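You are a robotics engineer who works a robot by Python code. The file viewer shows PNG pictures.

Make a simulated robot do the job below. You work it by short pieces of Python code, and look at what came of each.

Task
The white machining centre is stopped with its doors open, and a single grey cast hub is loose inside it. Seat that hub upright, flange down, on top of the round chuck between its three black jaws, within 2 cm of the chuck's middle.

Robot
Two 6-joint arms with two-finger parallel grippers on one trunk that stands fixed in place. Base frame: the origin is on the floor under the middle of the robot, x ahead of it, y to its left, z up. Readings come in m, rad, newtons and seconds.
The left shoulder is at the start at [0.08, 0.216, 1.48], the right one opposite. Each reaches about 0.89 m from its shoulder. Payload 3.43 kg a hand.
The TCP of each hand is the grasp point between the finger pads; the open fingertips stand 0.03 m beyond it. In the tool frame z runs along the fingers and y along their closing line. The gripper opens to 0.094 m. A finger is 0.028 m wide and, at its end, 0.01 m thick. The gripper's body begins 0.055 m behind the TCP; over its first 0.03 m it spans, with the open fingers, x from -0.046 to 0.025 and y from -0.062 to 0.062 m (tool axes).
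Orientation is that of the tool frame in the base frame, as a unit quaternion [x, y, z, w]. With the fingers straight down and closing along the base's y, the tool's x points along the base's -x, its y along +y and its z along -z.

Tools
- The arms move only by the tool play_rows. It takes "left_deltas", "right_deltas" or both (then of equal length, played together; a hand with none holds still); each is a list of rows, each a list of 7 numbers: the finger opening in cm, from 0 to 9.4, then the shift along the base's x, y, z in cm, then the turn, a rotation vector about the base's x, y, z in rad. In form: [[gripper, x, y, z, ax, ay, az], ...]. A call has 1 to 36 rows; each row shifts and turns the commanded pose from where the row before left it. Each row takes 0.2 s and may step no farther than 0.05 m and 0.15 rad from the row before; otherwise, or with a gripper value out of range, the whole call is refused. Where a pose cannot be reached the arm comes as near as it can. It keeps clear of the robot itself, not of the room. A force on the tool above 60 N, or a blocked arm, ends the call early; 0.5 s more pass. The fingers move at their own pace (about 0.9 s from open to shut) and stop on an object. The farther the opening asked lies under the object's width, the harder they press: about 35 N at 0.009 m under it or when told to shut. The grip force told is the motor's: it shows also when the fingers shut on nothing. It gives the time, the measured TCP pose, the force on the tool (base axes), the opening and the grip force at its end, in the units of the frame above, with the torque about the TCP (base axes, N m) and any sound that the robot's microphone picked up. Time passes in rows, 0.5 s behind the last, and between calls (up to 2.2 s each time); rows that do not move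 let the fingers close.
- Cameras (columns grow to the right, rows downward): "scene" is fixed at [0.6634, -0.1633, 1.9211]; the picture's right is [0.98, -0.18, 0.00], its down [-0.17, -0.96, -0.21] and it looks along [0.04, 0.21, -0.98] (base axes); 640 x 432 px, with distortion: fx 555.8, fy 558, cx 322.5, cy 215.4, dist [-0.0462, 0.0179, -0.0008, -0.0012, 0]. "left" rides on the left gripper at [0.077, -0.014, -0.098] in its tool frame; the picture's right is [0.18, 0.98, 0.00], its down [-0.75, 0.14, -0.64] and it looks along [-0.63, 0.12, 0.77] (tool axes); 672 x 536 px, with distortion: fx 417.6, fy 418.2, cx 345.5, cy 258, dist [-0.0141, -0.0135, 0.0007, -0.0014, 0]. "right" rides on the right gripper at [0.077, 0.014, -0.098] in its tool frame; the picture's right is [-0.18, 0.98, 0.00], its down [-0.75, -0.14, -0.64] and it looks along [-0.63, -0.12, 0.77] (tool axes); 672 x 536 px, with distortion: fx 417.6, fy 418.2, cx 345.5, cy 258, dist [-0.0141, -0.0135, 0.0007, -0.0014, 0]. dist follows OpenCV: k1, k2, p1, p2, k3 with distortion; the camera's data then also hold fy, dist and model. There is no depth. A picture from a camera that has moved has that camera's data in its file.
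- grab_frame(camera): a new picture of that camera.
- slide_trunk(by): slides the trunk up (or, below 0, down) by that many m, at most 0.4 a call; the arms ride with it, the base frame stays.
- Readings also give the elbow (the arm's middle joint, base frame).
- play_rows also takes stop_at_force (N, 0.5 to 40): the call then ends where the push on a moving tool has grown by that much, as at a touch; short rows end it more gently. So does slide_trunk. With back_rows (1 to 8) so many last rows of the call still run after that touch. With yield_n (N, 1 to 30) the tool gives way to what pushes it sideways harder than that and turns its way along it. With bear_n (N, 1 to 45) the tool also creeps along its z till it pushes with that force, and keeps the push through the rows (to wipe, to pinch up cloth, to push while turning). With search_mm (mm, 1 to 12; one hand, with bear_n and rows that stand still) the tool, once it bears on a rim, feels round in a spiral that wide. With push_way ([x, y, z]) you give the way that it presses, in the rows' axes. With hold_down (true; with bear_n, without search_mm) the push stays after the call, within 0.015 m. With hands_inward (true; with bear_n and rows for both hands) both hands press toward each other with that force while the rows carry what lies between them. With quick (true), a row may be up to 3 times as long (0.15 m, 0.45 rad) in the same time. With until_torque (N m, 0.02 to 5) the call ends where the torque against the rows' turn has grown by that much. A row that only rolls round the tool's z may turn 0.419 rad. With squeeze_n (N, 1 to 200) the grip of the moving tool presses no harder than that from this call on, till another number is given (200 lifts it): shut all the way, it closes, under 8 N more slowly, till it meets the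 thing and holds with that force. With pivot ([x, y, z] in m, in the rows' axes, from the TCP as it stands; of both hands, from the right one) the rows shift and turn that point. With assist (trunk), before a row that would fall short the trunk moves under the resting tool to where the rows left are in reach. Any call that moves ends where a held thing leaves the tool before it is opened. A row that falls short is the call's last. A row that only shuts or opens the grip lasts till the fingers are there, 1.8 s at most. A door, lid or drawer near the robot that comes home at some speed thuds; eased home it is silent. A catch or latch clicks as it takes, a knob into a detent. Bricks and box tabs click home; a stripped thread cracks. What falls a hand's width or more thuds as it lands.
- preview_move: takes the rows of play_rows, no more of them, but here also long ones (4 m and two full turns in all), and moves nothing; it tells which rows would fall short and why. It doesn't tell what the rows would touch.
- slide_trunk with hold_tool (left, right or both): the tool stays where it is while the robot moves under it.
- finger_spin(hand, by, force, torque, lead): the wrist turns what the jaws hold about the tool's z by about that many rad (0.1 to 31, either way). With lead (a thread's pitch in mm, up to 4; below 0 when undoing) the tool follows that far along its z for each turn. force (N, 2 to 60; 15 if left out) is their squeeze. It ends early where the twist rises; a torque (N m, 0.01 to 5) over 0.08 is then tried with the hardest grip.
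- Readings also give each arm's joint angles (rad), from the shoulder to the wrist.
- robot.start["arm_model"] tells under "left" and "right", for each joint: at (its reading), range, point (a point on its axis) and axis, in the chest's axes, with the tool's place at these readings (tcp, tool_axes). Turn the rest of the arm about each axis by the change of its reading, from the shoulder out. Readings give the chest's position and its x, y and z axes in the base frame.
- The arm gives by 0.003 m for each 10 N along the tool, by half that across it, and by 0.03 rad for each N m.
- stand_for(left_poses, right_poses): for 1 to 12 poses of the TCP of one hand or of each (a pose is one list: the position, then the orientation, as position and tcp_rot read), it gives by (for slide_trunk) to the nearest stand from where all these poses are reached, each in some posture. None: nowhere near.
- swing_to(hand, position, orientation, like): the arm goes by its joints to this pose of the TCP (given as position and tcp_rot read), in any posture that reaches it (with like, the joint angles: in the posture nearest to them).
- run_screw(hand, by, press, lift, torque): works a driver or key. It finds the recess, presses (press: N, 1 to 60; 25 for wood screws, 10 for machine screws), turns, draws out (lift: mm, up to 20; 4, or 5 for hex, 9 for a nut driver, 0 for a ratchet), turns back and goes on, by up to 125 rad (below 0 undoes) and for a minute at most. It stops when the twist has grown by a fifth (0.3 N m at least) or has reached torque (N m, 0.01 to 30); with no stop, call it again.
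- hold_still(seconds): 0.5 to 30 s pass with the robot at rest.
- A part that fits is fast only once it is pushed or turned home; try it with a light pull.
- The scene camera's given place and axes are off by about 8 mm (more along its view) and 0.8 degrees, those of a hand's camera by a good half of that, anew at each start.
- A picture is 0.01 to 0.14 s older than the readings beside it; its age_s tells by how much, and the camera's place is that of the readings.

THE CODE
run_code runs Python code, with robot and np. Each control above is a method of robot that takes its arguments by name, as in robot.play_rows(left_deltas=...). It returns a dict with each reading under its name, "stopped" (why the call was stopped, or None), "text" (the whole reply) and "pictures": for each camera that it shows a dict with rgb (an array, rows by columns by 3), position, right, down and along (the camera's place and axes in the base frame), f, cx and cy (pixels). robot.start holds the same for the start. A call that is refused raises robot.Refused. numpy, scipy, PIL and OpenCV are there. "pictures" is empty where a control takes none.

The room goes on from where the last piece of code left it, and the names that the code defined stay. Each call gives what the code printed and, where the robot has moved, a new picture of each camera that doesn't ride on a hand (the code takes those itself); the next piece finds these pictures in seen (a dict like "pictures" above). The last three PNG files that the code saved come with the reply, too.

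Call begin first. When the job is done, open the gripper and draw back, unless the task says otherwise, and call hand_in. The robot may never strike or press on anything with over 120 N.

Request:
begin()

```text
The code runs in /workdir/runs/start0.
t: 0.0
left_position: [0.6829, 0.2154, 1.1692]
left_tcp_rot: [0.0, 1.0, 0.001, 0.0]
left_ft_force: [0.4, -0.6, 0.4]
left_wrist_torque: [-0.01, 0.02, 0.02]
left_grip_width: 0.094
left_grasp_force: 0.0
left_joint angles: [0.0, 0.866, 0.0, 1.147, 0.0, -2.011, 0.0]
left_elbow: [0.3801, 0.215, 1.273]
right_position: [0.6638, -0.0664, 1.1619]
right_tcp_rot: [-0.001, 1.0, 0.001, 0.0]
right_ft_force: [0.2, -0.9, 0.3]
right_wrist_torque: [0.04, 0.0, -0.02]
right_grip_width: 0.0939
right_grasp_force: 0.1
right_joint angles: [-0.25, 0.855, 0.0, 1.143, 0.0, -1.997, 0.25]
right_elbow: [0.364, -0.1417, 1.27]
trunk travel left (down, up): [-0.811, 0.029]
chest position: [0.0002, -0.0002, 1.48]
chest axes: [[1.0, 0.0, -0.0004], [0.0, 1.0, 0.0], [0.0004, 0.0, 1.0]]
at 0 s; pictures: scene
```

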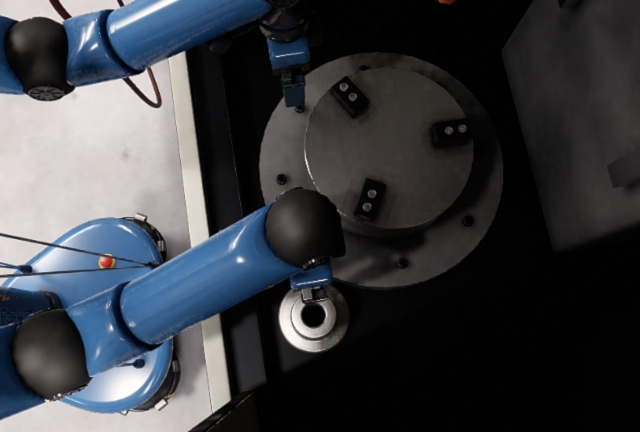

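```python
from PIL import Image
import cv2
print({k:(v if k not in('pictures',) else list(v.keys())) for k,v in robot.start.items()})
def save(p,name,scale=1,gamma=1.0):
    a=p['rgb'].astype(np.float32)/255
    a=(a**gamma*255).astype(np.uint8)
    im=Image.fromarray(a)
    if scale!=1: im=im.resize((int(im.width*scale),int(im.height*scale)),Image.BICUBIC)
    im.save(name)
r=robot.grab_frame(camera='right'); l=robot.grab_frame(camera='left'); s=robot.grab_frame(camera='scene')
R0=r['pictures']['right'];L0=l['pictures']['left'];S0=s['pictures']['scene']
print({k:v for k,v in R0.items() if k!='rgb'})
print({k:v for k,v in S0.items() if k!='rgb'})
save(R0,'r.png',1.5,0.6);save(L0,'l.png',1.5,0.6);save(S0,'s.png',2,0.5)
```

```text
{'stopped': None, 'text': 't: 0.0\nleft_position: [0.6829, 0.2154, 1.1692]\nleft_tcp_rot: [0.0, 1.0, 0.001, 0.0]\nleft_ft_force: [0.4, -0.6, 0.4]\nleft_wrist_torque: [-0.01, 0.02, 0.02]\nleft_grip_width: 0.094\nleft_grasp_force: 0.0\nleft_joint angles: [0.0, 0.866, 0.0, 1.147, 0.0, -2.011, 0.0]\nleft_elbow: [0.3801, 0.215, 1.273]\nright_position: [0.6638, -0.0664, 1.1619]\nright_tcp_rot: [-0.001, 1.0, 0.001, 0.0]\nright_ft_force: [0.2, -0.9, 0.3]\nright_wrist_torque: [0.04, 0.0, -0.02]\nright_grip_width: 0.0939\nright_grasp_force: 0.1\nright_joint angles: [-0.25, 0.855, 0.0, 1.143, 0.0, -1.997, 0.25]\nright_elbow: [0.364, -0.1417, 1.27]\ntrunk travel left (down, up): [-0.811, 0.029]\nchest position: [0.0002, -0.0002, 1.48]\nchest axes: [[1.0, 0.0, -0.0004], [0.0, 1.0, 0.0], [0.0004, 0.0, 1.0]]', 't': 0.0, 'left_position': [0.6829, 0.2154, 1.1692], 'left_tcp_rot': [0.0, 1.0, 0.001, 0.0], 'left_ft_force': [0.4, -0.6, 0.4], 'left_wrist_torque': [-0.01, 0.02, 0.02], 'left_grip_width': 0.094, 'left_grasp_force': 0.0, 'left_joint angles': [0.0, 0.866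, 0.0, 1.147, 0.0, -2.011, 0.0], 'left_elbow': [0.3801, 0.215, 1.273], 'right_position': [0.6638, -0.0664, 1.1619], 'right_tcp_rot': [-0.001, 1.0, 0.001, 0.0], 'right_ft_force': [0.2, -0.9, 0.3], 'right_wrist_torque': [0.04, 0.0, -0.02], 'right_grip_width': 0.0939, 'right_grasp_force': 0.1, 'right_joint angles': [-0.25, 0.855, 0.0, 1.143, 0.0, -1.997, 0.25], 'right_elbow': [0.364, -0.1417, 1.27], 'trunk travel left (down, up)': [-0.811, 0.029], 'chest position': [0.0002, -0.0002, 1.48], 'chest axes': [[1.0, 0.0, -0.0004], [0.0, 1.0, 0.0], [0.0004, 0.0, 1.0]], 'pictures': ['scene', 'right', 'left'], 'arm_model': {'left': {'at': [0.0, 0.86551, 0.0, 1.14598, 0.0, -2.0101, 0.0], 'range': [[-1.8675, 1.8675], [-1.15192, 2.16421], [0.0, 0.0], [0.03491, 2.56563], [-2.86234, 2.86234], [-2.00713, 2.00713], [-3.00197, 3.00197]], 'point': [[0.0794, 0.2156, 0.1021], [0.0795, 0.2156, 0.0002], [0.1623, 0.2156, -0.0702], [0.3795, 0.2156, -0.2064], [0.4872, 0.2156, -0.1965], [0.6825, 0.2155, -0.1043], [0.6826, 0.2156, -0.1743]], 'axis': [[-0.0004, 0.0, 1.0], [0.0, -1.0, 0.0], [0.0, 0.0, 0.0], [0.0, -1.0, 0.0], [-0.9043, 0.0001, -0.4269], [0.0, -1.0, -0.0001], [-0.0017, -0.0001, 1.0]], 'slides': [False, False, False, False, False, False, False], 'tcp': [0.6829, 0.2156, -0.3093], 'tool_axes': [[-1.0, 0.0, -0.0017], [0.0, 1.0, 0.0001], [0.0017, 0.0001, -1.0]]}, 'right': {'at': [-0.24993, 0.85486, 0.0, 1.14232, 0.00017, -1.99718, 0.25028], 'range': [[-1.8675, 1.8675], [-1.15192, 2.16421], [0.0, 0.0], [0.03491, 2.56563], [-2.86234, 2.86234], [-2.00713, 2.00713], [-3.00197, 3.00197]], 'point': [[0.0794, -0.2157, 0.1021], [0.0795, -0.2157, 0.0002], [0.159, -0.1954, -0.0711], [0.368, -0.142, -0.2096], [0.4725, -0.1154, -0.2012], [0.663, -0.0667, -0.1119], [0.663, -0.0667, -0.1819]], 'axis': [[0.0004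, 0.0, -1.0], [0.2473, -0.9689, 0.0001], [0.0, 0.0, 0.0], [0.2473, -0.9689, 0.0001], [0.882, 0.2252, 0.414], [0.2474, -0.9689, 0.0], [0.0004, 0.0001, -1.0]], 'slides': [False, False, False, False, False, False, False], 'tcp': [0.6631, -0.0667, -0.3169], 'tool_axes': [[-1.0, 0.0003, -0.0004], [0.0003, 1.0, 0.0001], [0.0004, 0.0001, -1.0]]}}}
{'position': array([ 0.5861, -0.0509,  1.2613]), 'right': array([1.830e-01, 9.831e-01, 6.000e-04]), 'down': array([ 0.754 , -0.1407,  0.6416]), 'along': array([ 0.6309, -0.1169, -0.767 ]), 'f': 417.6, 'cx': 345.5, 'cy': 258.0, 'fy': 418.2, 'dist': array([-0.0141, -0.0135,  0.0007, -0.0014,  0.    ]), 'model': 'radial', 'age_s': 0.038}
{'position': array([ 0.6634, -0.1633,  1.9211]), 'right': array([ 0.9842, -0.1768,  0.    ]), 'down': array([-0.1728, -0.9616, -0.2132]), 'along': array([ 0.0377,  0.2098, -0.977 ]), 'f': 555.8, 'cx': 322.5, 'cy': 215.4, 'fy': 558.0, 'dist': array([-0.0462,  0.0179, -0.0008, -0.0012,  0.    ]), 'model': 'radial', 'age_s': 0.047}
at 0 s; pictures: r.png, l.png, s.png
```

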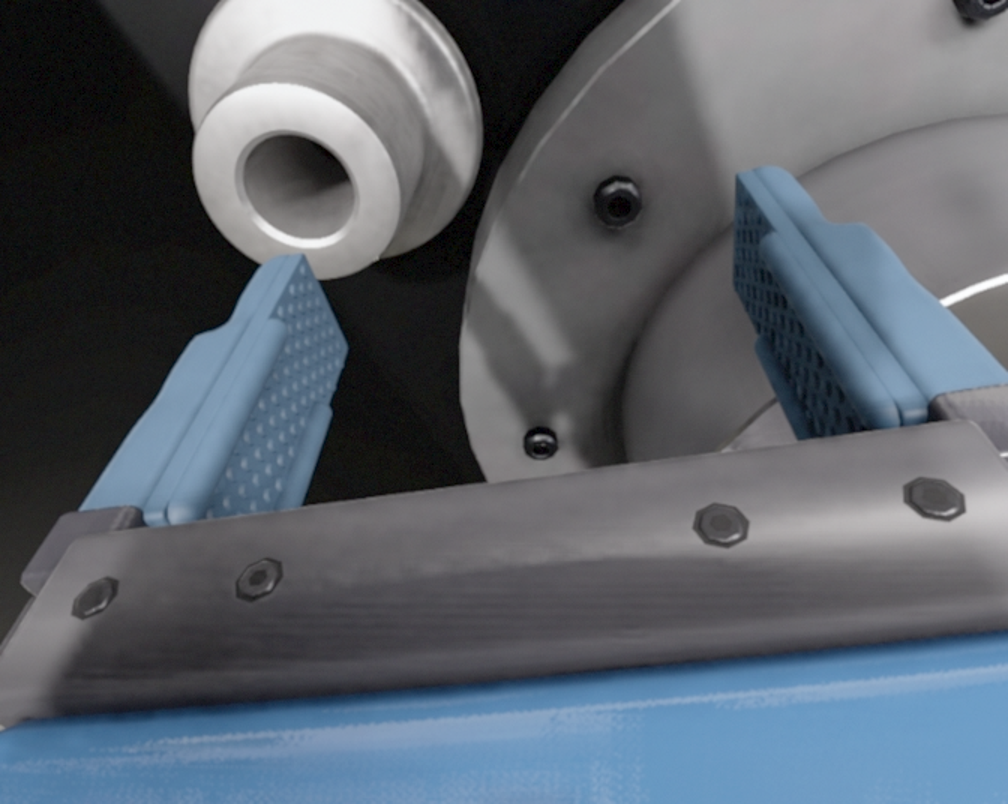

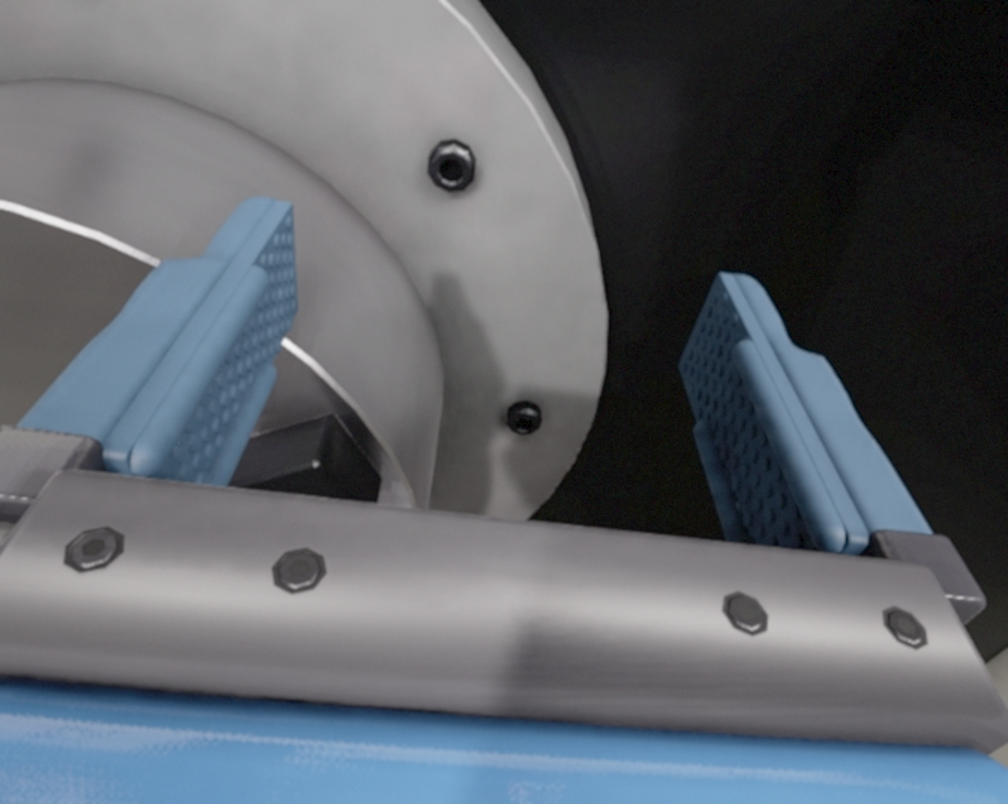

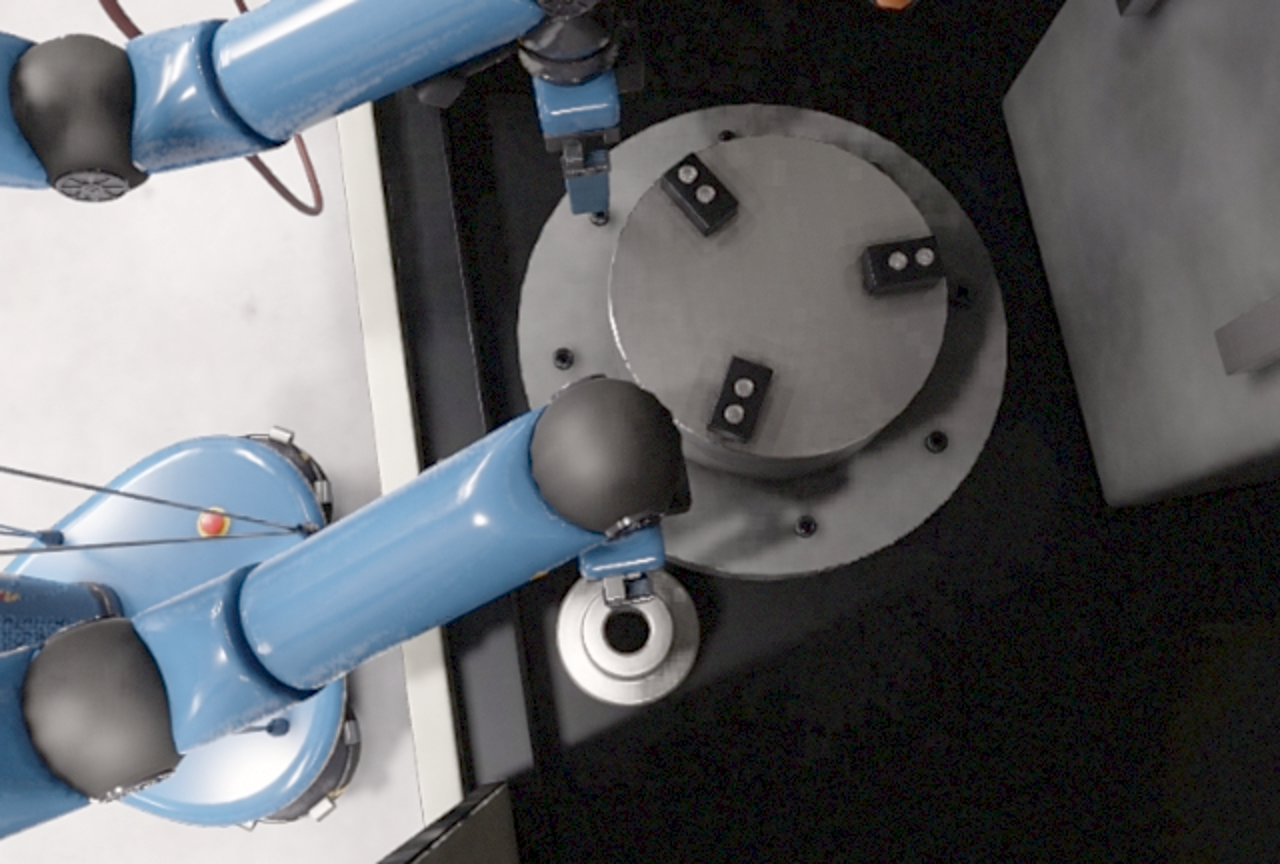

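```python
def K(p): return np.array([[p['f'],0,p['cx']],[0,p.get('fy',p['f']),p['cy']],[0,0,1]])
def ray(p,u,v):
    n=cv2.undistortPoints(np.array([[[u,v]]],np.float64),K(p),np.array(p['dist'],float))[0,0]
    d=n[0]*np.array(p['right'])+n[1]*np.array(p['down'])+np.array(p['along'])
    return np.array(p['position']),d/np.linalg.norm(d)
def proj(p,X):
    X=np.atleast_2d(X)-np.array(p['position'])
    Xc=np.stack([X@p['right'],X@p['down'],X@p['along']],1)
    uv,_=cv2.projectPoints(Xc,np.zeros(3),np.zeros(3),K(p),np.array(p['dist'],float))
    return uv[:,0]
def tri(obs):
    A=np.zeros((3,3));b=np.zeros(3);rs=[]
    for p,u,v in obs:
        o,d=ray(p,u,v);M=np.eye(3)-np.outer(d,d);A+=M;b+=M@o;rs.append((o,M))
    X=np.linalg.solve(A,b)
    return X,[float(np.linalg.norm(M@(X-o))) for o,M in rs]
def onz(p,u,v,z):
    o,d=ray(p,u,v);return o+d*(z-o[2])/d[2]
print('hub top',tri([(R0,298/1.5,183/1.5),(S0,627/2,631/2)]))
print('bolt A',tri([(R0,617/1.5,201/1.5),(S0,563/2,357/2)]))
print('bolt A2',tri([(R0,540/1.5,443/1.5),(S0,806/2,526/2)]))
print('bolt A3',tri([(R0,617/1.5,201/1.5),(S0,806/2,526/2)]))
print('bolt L',tri([(L0,451/1.5,165/1.5),(S0,599/2,217/2)]))
print('bolt L2',tri([(L0,523/1.5,417/1.5),(S0,727/2,135/2)]))
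def crop(p,box,name,scale=4,gamma=0.6):
    a=(p['rgb'].astype(np.float32)/255)**gamma*255
    im=Image.fromarray(a.astype(np.uint8)).crop(box)
    im.resize((im.width*scale,im.height*scale),Image.BICUBIC).save(name)
crop(S0,(260,260,380,380),'a.png',8,0.8)
crop(S0,(280,40,520,300),'b.png',4,0.5)
save(S0,'s.png',2,0.3)
```

```text
hub top (array([ 0.65270144, -0.13188137,  1.06703209]), [0.0035653067730450913, 0.003565306773045099])
bolt A (array([ 0.6274171 , -0.0034416 ,  1.22539073]), [0.049104926803918016, 0.04910492680391798])
bolt A2 (array([ 0.8091892 , -0.07693024,  1.03833818]), [0.004196673309611534, 0.004196673309611614])
bolt A3 (array([ 0.88462198, -0.01171943,  0.6009388 ]), [0.016300635646236083, 0.01630063564623609])
bolt L (array([0.68618275, 0.19571498, 1.07487616]), [0.005713061093831043, 0.005713061093831034])
bolt L2 (array([0.80501661, 0.24807722, 1.05883064]), [0.011902406291072792, 0.011902406291072849])
at 0 s; pictures: a.png, b.png, s.png
```

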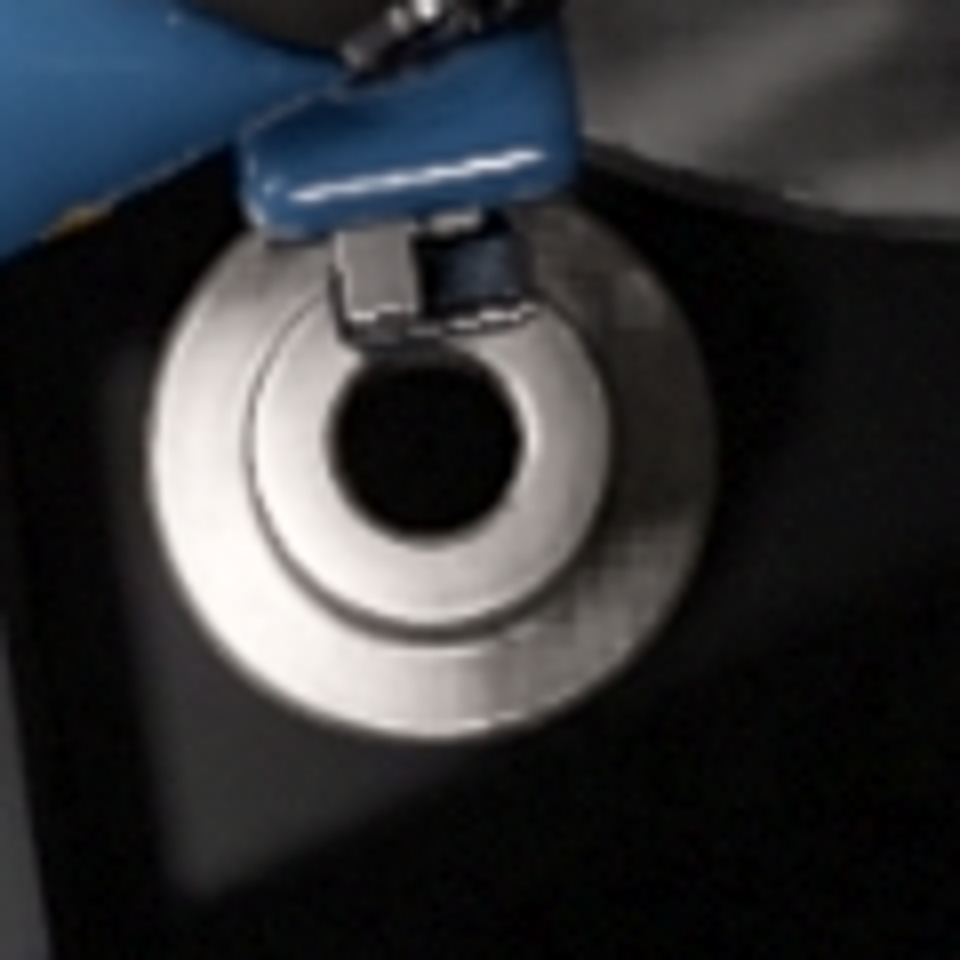

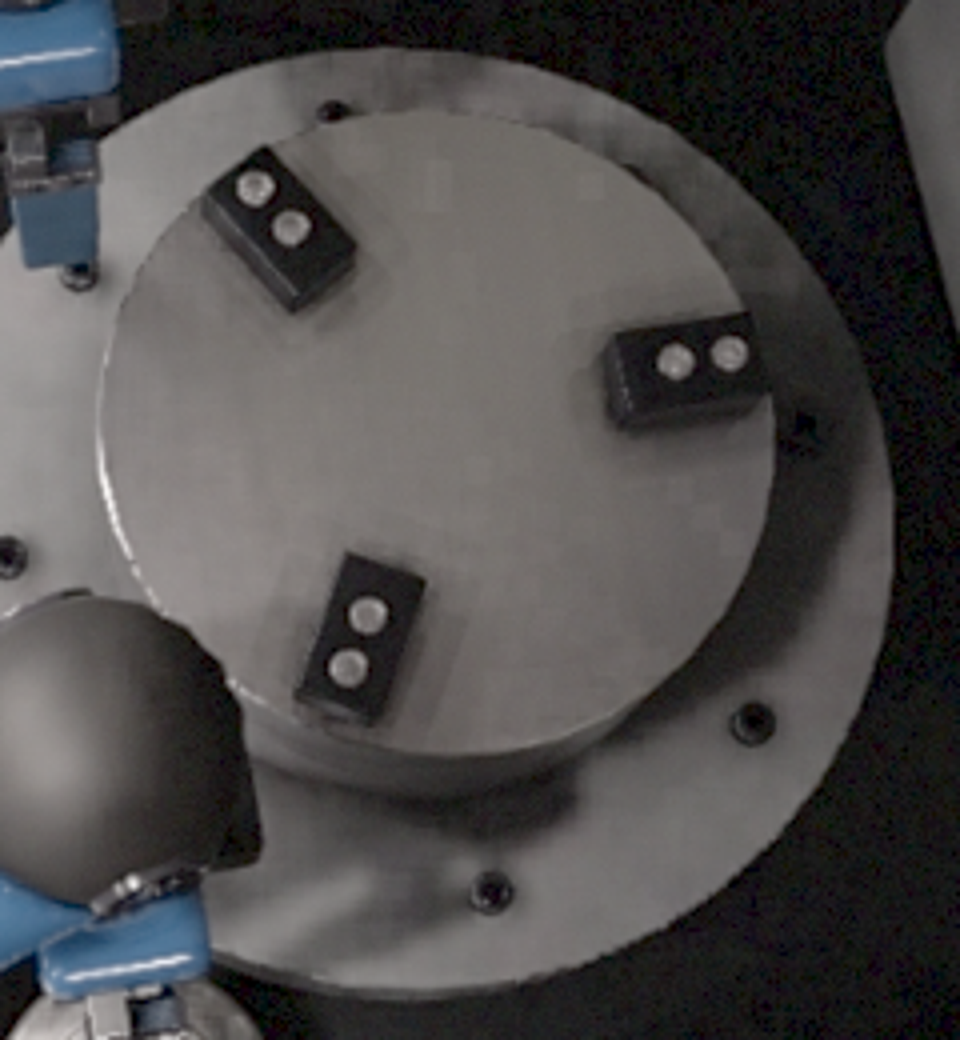

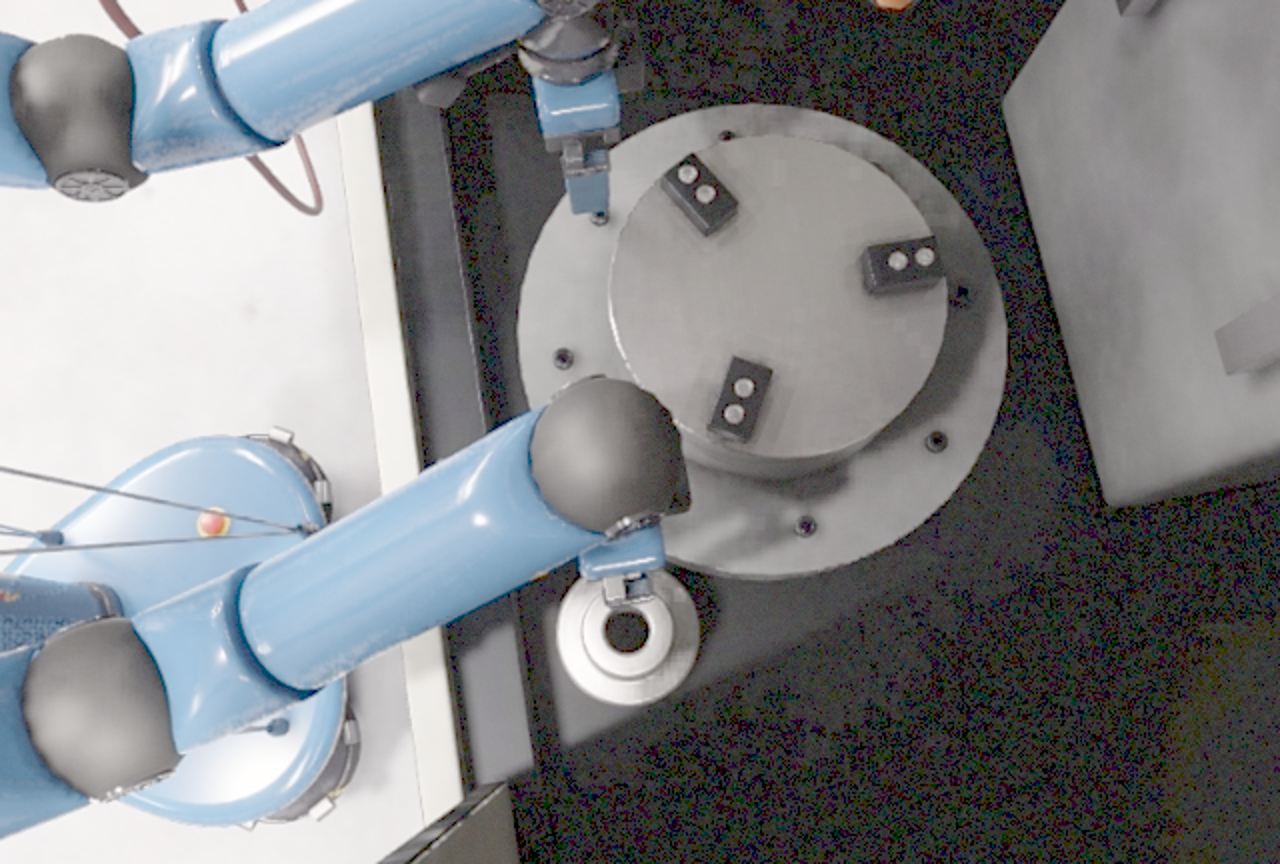

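```python
from scipy.optimize import least_squares
from scipy.spatial.transform import Rotation as Rot
def circ_fit(obs,x0):
    def f(x):
        out=[]
        for p,u,v in obs:
            P=onz(p,u,v,x[2]); out.append(np.hypot(P[0]-x[0],P[1]-x[1])-x[3])
        return np.array(out)
    s=least_squares(f,x0); return s.x.round(4),(s.fun*1000).round(1)
sb=lambda u,v:(S0,280+u/4-0.375,40+v/4-0.375)
obs=[sb(100,430),sb(140,270),sb(440,110),sb(640,185),sb(775,440),sb(720,630),sb(600,725),sb(470,756),sb(230,683),sb(135,572)]
obs+=[(L0,0/1.5,203/1.5),(L0,100/1.5,237/1.5),(L0,158/1.5,263/1.5),(L0,285/1.5,343/1.5),(R0,945/1.5,303/1.5),(R0,1005/1.5,278/1.5)]
print('chuck',circ_fit(obs,[0.81,0.09,1.13,0.125]))
AM=robot.start['arm_model']
def fk(hand,q,chest=np.array([0.0002,-0.0002,1.48])):
    m=AM[hand];R=np.eye(3);t=np.zeros(3);pts=[]
    for i in range(7):
        a=np.array(m['axis'][i]);p=np.array(m['point'][i])
        pts.append(R@p+t+chest)
        if np.linalg.norm(a)<0.5: continue
        Ri=Rot.from_rotvec(a/np.linalg.norm(a)*(q[i]-m['at'][i])).as_matrix()
        t=R@(p-Ri@p)+t;R=R@Ri
    return R@np.array(m['tcp'])+t+chest,R@np.array(m['tool_axes']).T,np.array(pts)
def ik(hand,P,Rm,q0,chest=np.array([0.0002,-0.0002,1.48])):
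    rg=np.array(AM[hand]['range']);idx=[0,1,3,4,5,6]
    def f(x):
        q=np.zeros(7);q[idx]=x;p,R,_=fk(hand,q,chest)
        return np.r_[p-P,0.3*Rot.from_matrix(R@Rm.T).as_rotvec()]
    x0=np.clip(np.array(q0)[idx],rg[idx,0]+1e-4,rg[idx,1]-1e-4)
    s=least_squares(f,x0,bounds=(rg[idx,0],rg[idx,1]))
    q=np.zeros(7);q[idx]=s.x
    return q,np.linalg.norm(s.fun)
Rdown=np.array([[-1,0,0],[0,1,0],[0,0,-1.]])
def Rtool(yaw,tilt,roll=0):
    return Rot.from_euler('z',yaw,degrees=True).as_matrix()@Rot.from_euler('y',-tilt,degrees=True).as_matrix()@Rdown@Rot.from_euler('z',roll,degrees=True).as_matrix()
np.set_printoptions(precision=4,suppress=True,linewidth=150)
for hand,yaw in(('right',23),('left',-10)):
  for tilt in (0,20,30,35,40,45,50,60):
    for z in (1.17,1.23):
        q,e=ik(hand,np.array([0.81,0.09,z]),Rtool(yaw,tilt),AM[hand]['at']);print(hand,tilt,z,q.round(2),round(e,4))
```

```text
chuck (array([0.8102, 0.0895, 1.1335, 0.1264]), array([-0. ,  2.5,  4.3,  1.5, -0.5, -0. , -2.2, -3.7, -2.8, -1.1, -1.5,
       -3.8, -5.1, -8.8, 10.5, 10.7]))
right 0 1.17 [-0.4   1.33  0.    0.22  0.   -1.37 -0.  ] 0.0955
right 0 1.23 [-0.4   1.41  0.    0.22  0.   -1.46 -0.  ] 0.0904
right 20 1.17 [-0.4   1.3   0.    0.22  0.   -1.1  -0.01] 0.0407
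right 20 1.23 [-0.4   1.38  0.    0.22  0.   -1.19 -0.01] 0.0341
right 30 1.17 [-0.4   1.27  0.    0.22  0.   -0.94 -0.01] 0.016
right 30 1.23 [-0.4   1.36  0.    0.22  0.   -1.04 -0.01] 0.008
right 35 1.17 [-0.4   1.26  0.    0.22  0.   -0.86 -0.01] 0.0046
right 35 1.23 [-0.4   1.24  0.    0.46  0.   -1.08 -0.01] 0.0
right 40 1.17 [-0.4   1.11  0.    0.49  0.   -0.91 -0.01] 0.0
right 40 1.23 [-0.4   1.12  0.    0.67  0.   -1.09 -0.01] 0.0
right 45 1.17 [-0.4   1.01  0.    0.66  0.01 -0.89 -0.01] 0.0
right 45 1.23 [-0.4   1.04  0.    0.8   0.   -1.05 -0.01] 0.0
right 50 1.17 [-0.4   0.94  0.    0.76  0.01 -0.83 -0.01] 0.0
right 50 1.23 [-0.4   0.97  0.    0.89  0.01 -0.99 -0.01] 0.0
right 60 1.17 [-0.4   0.84  0.    0.87  0.01 -0.66 -0.01] 0.0
right 60 1.23 [-0.4   0.87  0.    1.01  0.01 -0.83 -0.01] 0.0
left 0 1.17 [-0.17  1.32  0.    0.22  0.   -1.44 -0.  ] 0.0535
left 0 1.23 [-0.17  1.4   0.    0.22  0.   -1.53 -0.  ] 0.0482
left 20 1.17 [-0.17  1.21  0.    0.4   0.   -1.26 -0.01] 0.0
left 20 1.23 [-0.17  1.22  0.    0.57  0.   -1.44 -0.  ] 0.0
left 30 1.17 [-0.17  0.98  0.    0.83  0.   -1.29 -0.01] 0.0
left 30 1.23 [-0.17  1.03  0.    0.92  0.   -1.42 -0.  ] 0.0
left 35 1.17 [-0.17  0.91  0.    0.95  0.   -1.24 -0.01] 0.0
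left 35 1.23 [-0.17  0.96  0.    1.03  0.   -1.38 -0.  ] 0.0
left 40 1.17 [-0.17  0.84  0.    1.03  0.   -1.18 -0.01] 0.0
left 40 1.23 [-0.17  0.9   0.    1.12  0.   -1.32 -0.01] 0.0
left 45 1.17 [-0.17  0.79  0.    1.1   0.   -1.1  -0.01] 0.0
left 45 1.23 [-0.17  0.84  0.    1.19  0.   -1.25 -0.01] 0.0
left 50 1.17 [-0.17  0.74  0.    1.16  0.01 -1.02 -0.01] 0.0
left 50 1.23 [-0.17  0.79  0.    1.25  0.   -1.17 -0.01] 0.0
left 60 1.17 [-0.17  0.65  0.    1.22  0.01 -0.82 -0.01] 0.0
left 60 1.23 [-0.17  0.7   0.    1.32  0.01 -0.98 -0.01] 0.0
at 0 s; pictures: none, as the robot has not moved
```

```python
st={k:robot.start[k] for k in robot.start if k.startswith(('left_','right_','chest'))}
cmd={h:[np.array(st[h+'_position']),Rot.from_quat(st[h+'_tcp_rot']).as_matrix(),9.4] for h in('left','right')}
def rows_to(h,P,Rm,g=None,step=0.02,astep=0.1,start=None):
    p0,R0_,g0=start if start is not None else cmd[h]
    g=g0 if g is None else g
    d=np.array(P)-p0;rv=Rot.from_matrix(Rm@R0_.T).as_rotvec()
    n=int(max(1,np.ceil(np.linalg.norm(d)/step),np.ceil(np.linalg.norm(rv)/astep)))
    return [[g,*(d/n*100),*(rv/n)] for _ in range(n)]
def show(r,h):
    print('stopped',r['stopped'],'t',r.get('t'))
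    for k in('position','tcp_rot','ft_force','wrist_torque','grip_width','grasp_force','joint angles','elbow'):
        print('  ',k,r.get(h+'_'+k))
    ex=[l for l in r['text'].split('\n') if not l.startswith(('left_','right_','t:','chest axes'))]
    print('  ',ex)
def go(h,P,Rm,g=None,step=0.02,astep=0.1,quiet=False,**kw):
    global last
    rows=[[float(x) for x in r] for r in rows_to(h,P,Rm,g,step,astep)]
    assert len(rows)<=36,len(rows)
    r=robot.play_rows(**{h+'_deltas':rows},**kw);last=r
    if r['stopped'] is None: cmd[h]=[np.array(P,float),Rm,rows[-1][0]]
    else: cmd[h]=[np.array(r[h+'_position']),Rot.from_quat(r[h+'_tcp_rot']).as_matrix(),rows[-1][0]]
    if not quiet or r['stopped']: show(r,h)
    return r
def pv(h,P,Rm,g=None):
    rows=[[float(x) for x in r] for r in rows_to(h,P,Rm,g,0.03,0.12)]
    print(robot.preview_move(**{h+'_deltas':rows})['text'])
views=[]
def snap(c):
    r=robot.grab_frame(camera=c);p=r['pictures'][c];p=dict(p);p['cam']=c
    views.append(p);return p
for p,c in((R0,'right'),(L0,'left'),(S0,'scene')):
    p['cam']=c;views.append(p)
P=cmd['right'][0].copy()
pv('right',P,Rtool(-90,0))
r=go('right',P,Rtool(-45,0));R1=snap('right')
r=go('right',P,Rtool(-90,0));R2=snap('right')
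save(R1,'r1.png',1.5,0.5);save(R2,'r2.png',1.5,0.5)
```

```text
every row is in reach
stopped None t 2.0
   position [0.663, -0.0663, 1.1622]
   tcp_rot [0.385, 0.923, -0.001, -0.001]
   ft_force [-0.1, -0.4, -1.4]
   wrist_torque [0.0, -0.02, -0.01]
   grip_width 0.0939
   grasp_force 0.1
   joint angles [-0.251, 0.855, 0.0, 1.141, 0.0, -2.0, 1.038]
   elbow [0.364, -0.1417, 1.27]
   ["right joints allow a turn about the tool's z of: [1.92, -4.014]", 'trunk travel left (down, up): [-0.811, 0.029]', 'chest position: [0.0002, -0.0003, 1.48]']
stopped None t 3.9
   position [0.6643, -0.067, 1.1634]
   tcp_rot [0.707, 0.707, -0.001, 0.0]
   ft_force [-0.2, -0.1, -0.6]
   wrist_torque [0.01, 0.04, -0.04]
   grip_width 0.0939
   grasp_force 0.0
   joint angles [-0.251, 0.857, 0.0, 1.141, -0.002, -1.998, 1.822]
   elbow [0.3687, -0.1415, 1.2696]
   ["right joints allow a turn about the tool's z of: [1.047, -4.712]", 'trunk travel left (down, up): [-0.811, 0.029]', 'chest position: [0.0003, -0.0002, 1.48]']
at 4 s; pictures: scene, r1.png, r2.png
```

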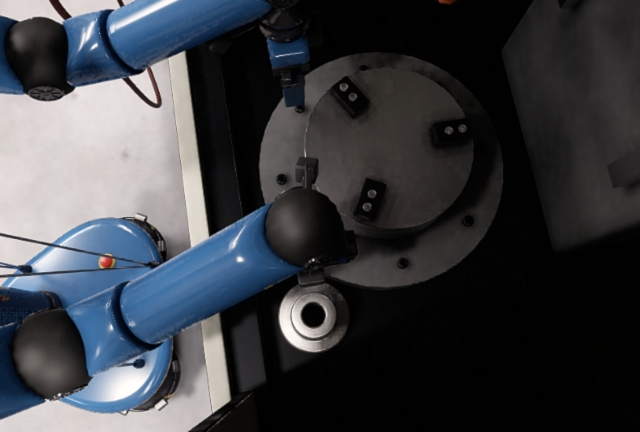

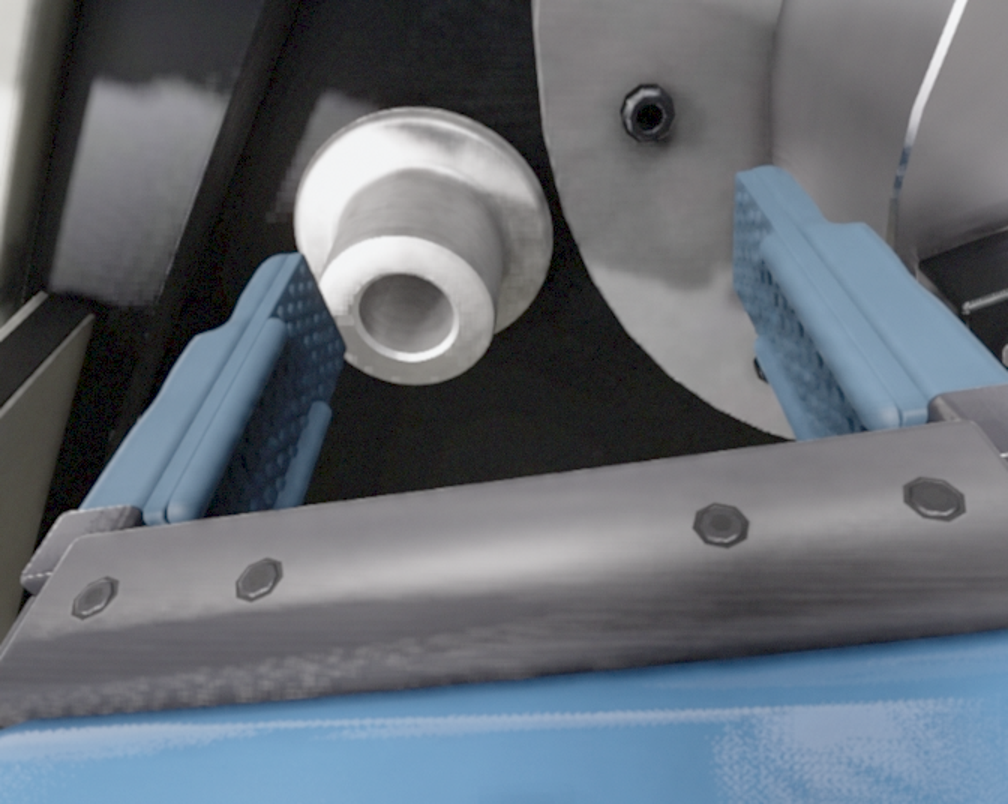

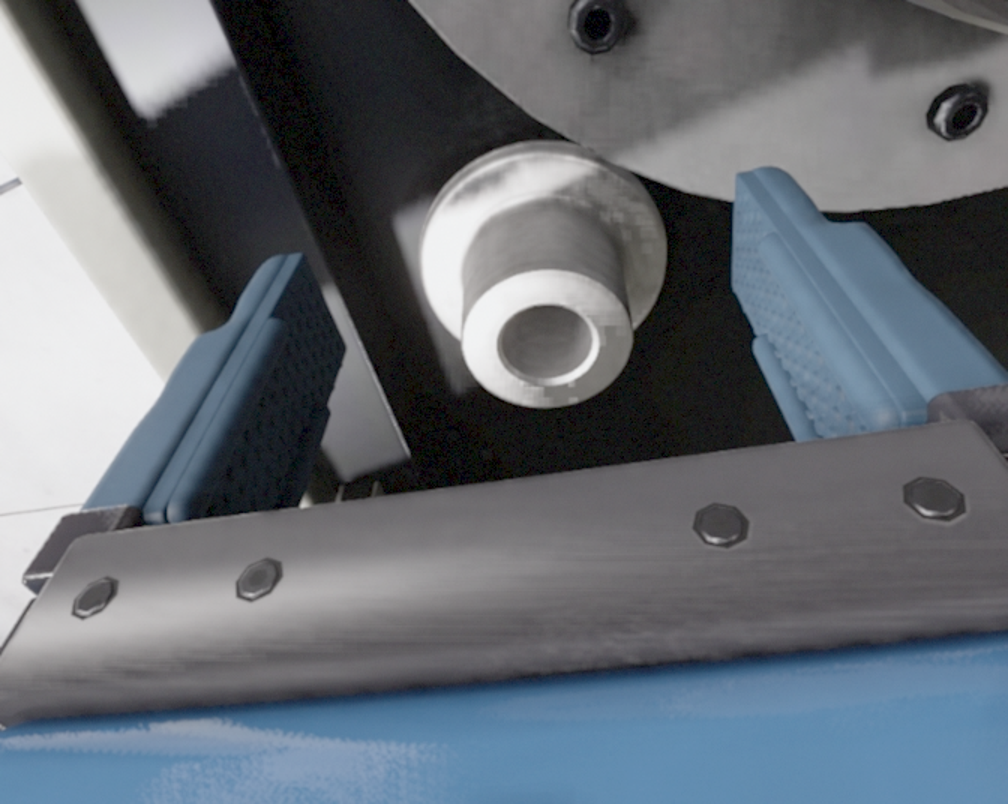

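```python
h15=lambda p,u,v:(p,(u+.5)/1.5-.5,(v+.5)/1.5-.5)
s2=lambda u,v:(S0,(u+.5)/2-.5,(v+.5)/2-.5)
print('hub top',tri([h15(R0,298,183),h15(R1,405,313),h15(R2,549,342)]))
print('boltB',tri([h15(R0,617,201),h15(R1,647,113),h15(R2,597,24)]))
print('boltC',tri([h15(R0,540,443),h15(R2,958,112)]))
print('door',tri([h15(R1,95,315),s2(503,785)]),tri([h15(R1,95,315),h15(R2,378,482)]))
print('sill corner',tri([h15(R1,158,303),h15(R2,410,457),s2(533,768)]))
for z in (0.95,1.0,1.03,1.06):
    print(z,'sill inner edge',onz(*h15(R2,410,457),z)[0].round(3),onz(*h15(R2,215,10),z)[0].round(3),onz(*h15(R1,158,303),z)[0].round(3),onz(*s2(533,768),z)[0].round(3),onz(*s2(445,110),z)[0].round(3))
    print(z,'white inner edge',onz(*h15(R2,20,10),z)[0].round(3),onz(*h15(R2,195,320),z)[0].round(3),onz(*h15(R1,30,150),z)[0].round(3),onz(*s2(460,790),z)[0].round(3),onz(*s2(374,110),z)[0].round(3))
pv('left',[0.69,0.20,1.25],Rtool(-15,30))
q,e=ik('left',np.array([0.69,0.20,1.25]),Rtool(-15,30),AM['left']['at']);print(q,e,fk('left',q)[2])
```

```text
hub top (array([ 0.6599, -0.1473,  1.0397]), [0.0018241360651692867, 0.0006453979393569302, 0.0012270317798211672])
boltB (array([ 0.6945, -0.0325,  1.0252]), [0.0017131082462053314, 0.00033161571337086157, 0.0014121667095654703])
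boltC (array([ 0.8209, -0.0834,  1.0256]), [0.0009875631120087466, 0.0009875631120090014])
door (array([ 0.5461, -0.2268,  1.0355]), [0.004804774231092699, 0.004804774231092545]) (array([ 0.5446, -0.2478,  1.0147]), [1.8009540451428425e-05, 1.8009540451336238e-05])
sill corner (array([ 0.5689, -0.2197,  1.0224]), [0.001907896203881519, 0.005069870126248589, 0.0046249732018850435])
0.95 sill inner edge 0.541 0.539 0.554 0.557 0.567
0.95 white inner edge 0.455 0.449 0.477 0.493 0.5
1.0 sill inner edge 0.563 0.562 0.565 0.562 0.572
1.0 white inner edge 0.491 0.486 0.5 0.502 0.509
1.03 sill inner edge 0.576 0.575 0.571 0.565 0.575
1.03 white inner edge 0.512 0.508 0.514 0.507 0.514
1.06 sill inner edge 0.589 0.588 0.577 0.569 0.578
1.06 white inner edge 0.534 0.53 0.527 0.513 0.519
every row is in reach
[ 0.0218  0.701   0.      1.6623  0.1464 -1.8546 -0.206 ] 1.0642455600448477e-13 [[0.0796 0.2154 1.5821]
 [0.0797 0.2154 1.4802]
 [0.1498 0.2169 1.3972]
 [0.3417 0.2211 1.2273]
 [0.4394 0.2233 1.2737]
 [0.5909 0.2265 1.4275]
 [0.6247 0.2175 1.3669]]
at 4 s; pictures: scene
```

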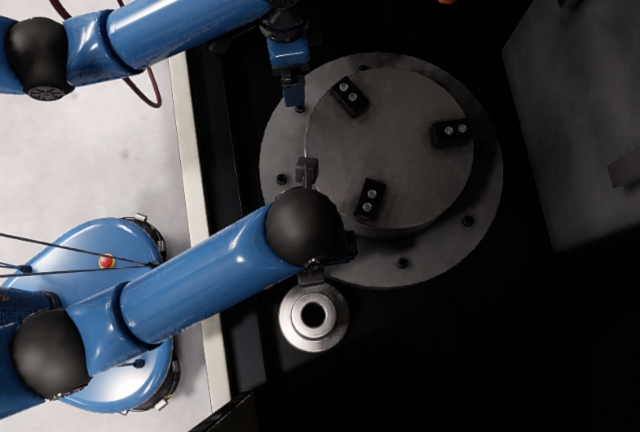

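```python
r=go('left',[0.68,0.20,1.25],Rtool(-15,30));L1=snap('left')
r=go('left',[0.68,0.18,1.26],Rtool(-45,25));L2=snap('left')
save(L1,'l1.png',1.5,0.6);save(L2,'l2.png',1.5,0.6)
```

```text
stopped None t 5.5
   position [0.6811, 0.1986, 1.2506]
   tcp_rot [0.127, 0.957, -0.032, 0.259]
   ft_force [0.1, 0.1, 0.2]
   wrist_torque [0.0, 0.02, -0.04]
   grip_width 0.094
   grasp_force 0.0
   joint angles [0.019, 0.677, 0.0, 1.712, 0.145, -1.874, -0.204]
   elbow [0.3363, 0.2208, 1.2205]
   ["left joints allow a turn about the tool's z of: [2.793, -3.142]", 'trunk travel left (down, up): [-0.811, 0.029]', 'chest position: [0.0008, -0.0002, 1.4795]']
stopped None t 7.3
   position [0.681, 0.1792, 1.2616]
   tcp_rot [0.376, 0.9, -0.086, 0.201]
   ft_force [0.0, 0.5, -0.4]
   wrist_torque [0.05, 0.01, 0.01]
   grip_width 0.094
   grasp_force 0.0
   joint angles [0.047, 0.798, 0.0, 1.541, 0.358, -2.009, -0.632]
   elbow [0.3658, 0.2298, 1.2524]
   ["left joints allow a turn about the tool's z of: [2.269, -3.491]", 'trunk travel left (down, up): [-0.811, 0.029]', 'chest position: [0.0004, 0.0, 1.4796]']
at 7 s; pictures: scene, l1.png, l2.png
```

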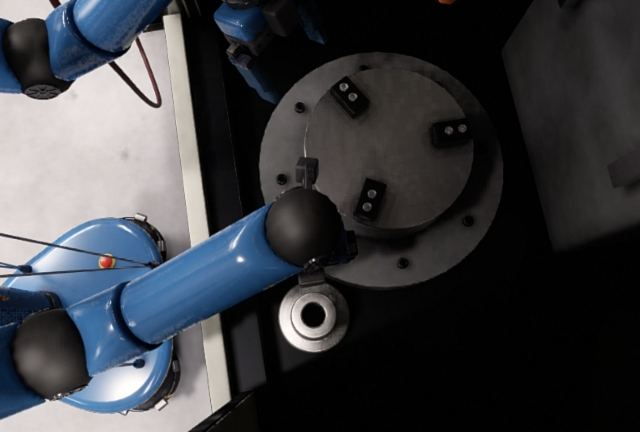

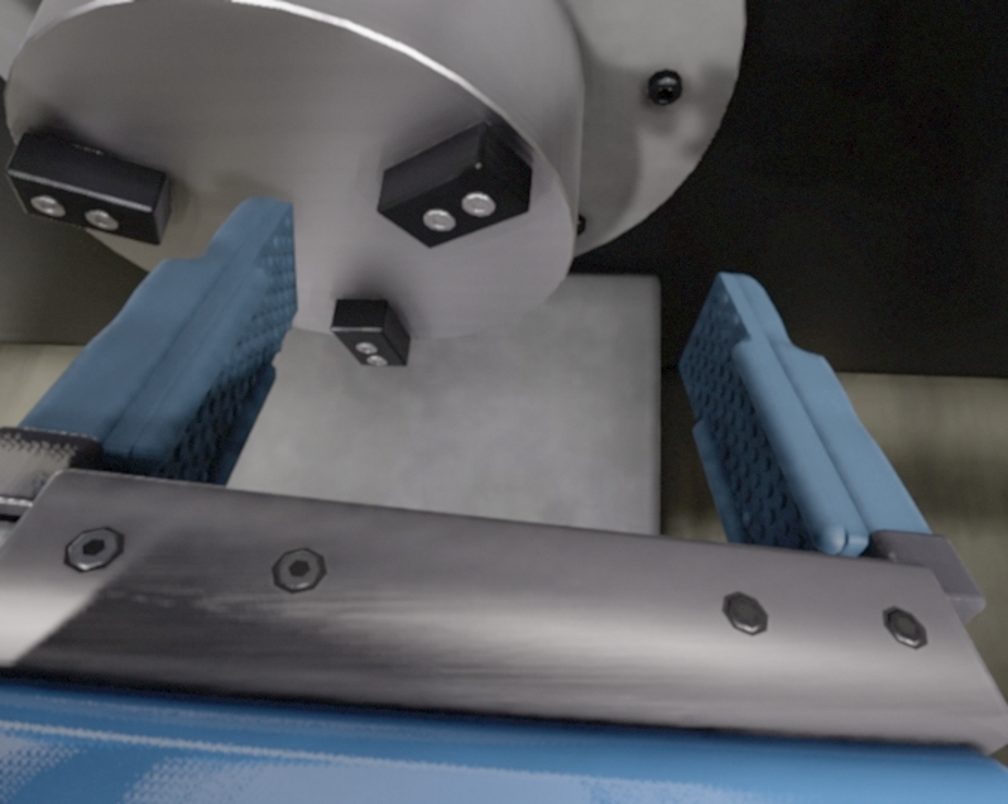

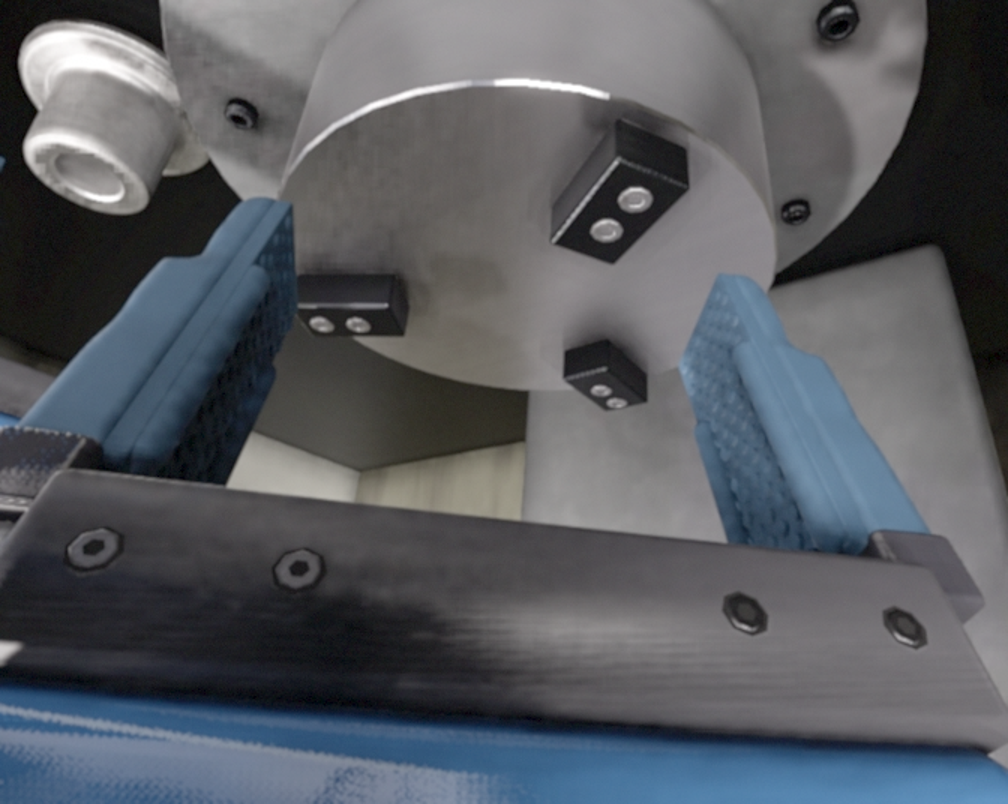

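```python
feat={
'hub':[h15(R0,298,185),h15(R1,405,314),h15(R2,549,343),(S0,260+427.5/8-.5,260+441/8-.5),h15(L2,88,175)],
'B':[h15(R0,617,203),h15(R1,648,115),h15(R2,597,24),h15(L2,240,116)],
'C':[h15(R0,540,446),h15(R2,962,114),sb(491,891)],
'D':[h15(L0,451,167),h15(L2,839,21),sb(79,274)],
'E':[h15(L0,524,419),h15(L1,665,90),h15(L2,796,213),sb(332,112)],
'j1o':[h15(L1,478,205),h15(L2,635,200),sb(255,187)],
'j1i':[h15(L1,439,220),h15(L2,606,231),sb(290,228)],
'j2o':[h15(L1,47,206),h15(L2,321,325),sb(347,667)],
'j2i':[h15(L1,102,220),h15(L2,358,326),sb(368,615)],
'j3o':[h15(L1,377,361),h15(L2,617,404),sb(729,353)],
'j3i':[h15(L1,366,349),h15(L2,601,391),sb(675,361)],
}
cams=['left','right','scene']
corr={c:np.zeros(6) for c in cams}
def cor(p,c=None):
    c=corr[p['cam']] if c is None else c
    M=np.stack([p['right'],p['down'],p['along']],1)
    q=dict(p);q['position']=np.array(p['position'])+M@c[:3]
    M2=M@Rot.from_rotvec(c[3:]).as_matrix()
    q['right'],q['down'],q['along']=M2.T
    return q
def ba(feat,verbose=True):
    names=list(feat)
    x0=np.r_[np.zeros(18),np.concatenate([tri(feat[n])[0] for n in names])]
    sig={'left':[.003,.003,.004,.006,.006,.006],'right':[.003,.003,.004,.006,.006,.006],'scene':[.006,.006,.01,.01,.01,.01]}
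    def f(x):
        out=[]
        for i,n in enumerate(names):
            X=x[18+3*i:21+3*i]
            for p,u,v in feat[n]:
                k=cams.index(p['cam'])
                out+=list((proj(cor(p,x[6*k:6*k+6]),X)[0]-[u,v])/(0.5 if p['cam']=='scene' else 1.0))
        for k,c in enumerate(cams): out+=list(x[6*k:6*k+6]/sig[c])
        return np.array(out)
    s=least_squares(f,x0,x_scale=0.01)
    C=np.linalg.inv(s.jac.T@s.jac);sd=np.sqrt(np.diag(C))
    for k,c in enumerate(cams): corr[c]=s.x[6*k:6*k+6];print(c,corr[c])
    pts={n:s.x[18+3*i:21+3*i] for i,n in enumerate(names)}
    for i,n in enumerate(names):
        print(n,pts[n],sd[18+3*i:21+3*i],[tuple((proj(cor(p),pts[n])[0]-[u,v]).round(1).tolist()) for p,u,v in feat[n]])
    return pts
pts=ba(feat)
ci=np.mean([pts['j%di'%i] for i in(1,2,3)],0);co=np.mean([pts['j%do'%i] for i in(1,2,3)],0);print(ci,co)
print([np.linalg.norm((pts[n]-ci)[:2]).round(4) for n in pts])
```

```text
left [-0.0491  0.048  -0.0152 -0.0905  0.0317 -0.1251]
right [-0.007   0.0738 -0.0559 -0.0181  0.034  -0.0093]
scene [-0.0875  0.001   0.0875  0.0095  0.143   0.0124]
hub [ 0.6584 -0.1177  1.2094] [0.0004 0.0007 0.0019] [(4.7, 3.4), (-1.0, 1.0), (-5.7, 5.4), (-1.9, 2.4), (9.4, -2.8)]
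B [ 0.6827 -0.0431  1.1874] [0.0004 0.0004 0.0018] [(-0.9, -3.6), (-1.1, -3.3), (-0.7, 2.9), (8.6, 8.7)]
C [ 0.7808 -0.0787  1.1819] [0.0012 0.0007 0.0023] [(-2.8, -2.0), (5.7, -1.6), (-3.4, 2.1)]
D [0.7331 0.1654 1.1407] [0.0013 0.0008 0.0026] [(27.3, 16.9), (-53.7, -25.8), (14.6, -8.1)]
E [0.793  0.1832 1.1739] [0.0017 0.0009 0.0022] [(-25.1, -0.0), (-9.7, 39.9), (24.7, -40.9), (-4.8, 3.0)]
j1o [0.7433 0.1291 1.2368] [0.0011 0.0007 0.0016] [(5.4, -10.0), (8.3, 21.0), (-4.6, 6.2)]
j1i [0.7511 0.1148 1.2407] [0.0011 0.0007 0.0016] [(3.8, -9.1), (7.4, 18.4), (-3.7, 4.7)]
j2o [ 0.7367 -0.0155  1.2677] [0.0008 0.0007 0.0015] [(-5.6, -7.7), (6.2, 6.4), (1.3, -2.2)]
j2i [ 0.7458 -0.0024  1.2653] [0.0008 0.0007 0.0016] [(-4.7, -7.5), (5.5, 7.1), (0.7, -1.7)]
j3o [0.8763 0.0599 1.2542] [0.0015 0.0008 0.0019] [(-2.2, -13.4), (-4.7, 7.0), (1.2, -3.7)]
j3i [0.8584 0.0593 1.2547] [0.0014 0.0008 0.0018] [(-1.7, -13.1), (-3.4, 8.3), (1.0, -3.1)]
[0.7851 0.0573 1.2536] [0.7854 0.0578 1.2529]
[np.float64(0.216), np.float64(0.1434), np.float64(0.136), np.float64(0.12), np.float64(0.1262), np.float64(0.0831), np.float64(0.0669), np.float64(0.0874), np.float64(0.0714), np.float64(0.0912), np.float64(0.0733)]
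at 7 s; pictures: none, as the robot has not moved
```

```python
for c in cams: corr[c]=np.zeros(6)
for n,obs in feat.items():
    z=1.04 if n=='hub' else (1.025 if len(n)==1 else 1.135)
    print(n,[onz(*o,z)[:2].round(3).tolist() for o in obs], tri(obs))
for p in (L0,L1,L2): print({k:v for k,v in p.items() if k in('position','right','down','along','age_s')})
```

```text
hub [[0.659, -0.146], [0.66, -0.148], [0.661, -0.149], [0.655, -0.127], [0.666, -0.184]] (array([ 0.6559, -0.1305,  1.0695]), [0.006905300673402309, 0.0017934985204461921, 0.00726459481787385, 0.0022318726615079484, 0.004172308608710263])
B [[0.694, -0.031], [0.695, -0.033], [0.695, -0.034], [0.7, -0.065]] (array([ 0.6884, -0.0314,  1.0508]), [0.005690640734297991, 0.00208713155365187, 0.005723229928260013, 0.004132884418048341])
C [[0.823, -0.083], [0.824, -0.086], [0.812, -0.07]] (array([ 0.8084, -0.0767,  1.0441]), [0.005317864838162055, 0.0029685020015837306, 0.004384907855171133])
D [[0.701, 0.191], [0.823, 0.242], [0.692, 0.222]] (array([0.6901, 0.2062, 1.1357]), [0.0320518171065326, 0.05326915487454372, 0.02941621142386721])
E [[0.828, 0.244], [0.829, 0.241], [0.949, 0.191], [0.814, 0.277]] (array([0.7828, 0.2279, 1.112 ]), [0.025561723037096376, 0.0284999944180523, 0.04118600498265087, 0.017245750060223806])
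j1o [[0.782, 0.159], [0.776, 0.159], [0.761, 0.198]] (array([0.7504, 0.1742, 1.1643]), [0.007604822230131547, 0.0035187777064752132, 0.0110051804409394])
j1i [[0.793, 0.14], [0.787, 0.139], [0.771, 0.179]] (array([0.7603, 0.1572, 1.1637]), [0.007082984556077978, 0.003302514271539797, 0.010318068377010875])
j2o [[0.785, -0.049], [0.778, -0.049], [0.759, 0.007]] (array([ 0.7506, -0.002 ,  1.1635]), [0.003993420897549601, 0.001669200168819441, 0.005647178276600022])
j2i [[0.796, -0.028], [0.789, -0.029], [0.77, 0.025]] (array([0.761 , 0.0145, 1.1632]), [0.004483134006634905, 0.0019201311815661328, 0.006367054486260974])
j3o [[0.963, 0.056], [0.955, 0.056], [0.924, 0.101]] (array([0.9095, 0.0836, 1.1604]), [0.006432431627304384, 0.0030473325065948197, 0.009461668152031637])
j3i [[0.942, 0.055], [0.932, 0.057], [0.903, 0.101]] (array([0.889 , 0.0839, 1.161 ]), [0.006238814573578365, 0.0034356887551571427, 0.009576524060509751])
{'position': array([0.6067, 0.1999, 1.268 ]), 'right': array([-0.1842,  0.9829, -0.001 ]), 'down': array([0.7534, 0.1418, 0.642 ]), 'along': array([ 0.6311,  0.1176, -0.7666]), 'age_s': 0.021}
{'position': array([0.5653, 0.2135, 1.2956]), 'right': array([ 0.1026,  0.9907, -0.0893]), 'down': array([0.3502, 0.048 , 0.9354]), 'along': array([ 0.931 , -0.1273, -0.342 ]), 'age_s': 0.025}
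{'position': array([0.5927, 0.2483, 1.3187]), 'right': array([ 0.5811,  0.8099, -0.0797]), 'down': array([ 0.3886, -0.1902,  0.9015]), 'along': array([ 0.715 , -0.5549, -0.4253]), 'age_s': 0.023}
at 7 s; pictures: none, as the robot has not moved
```

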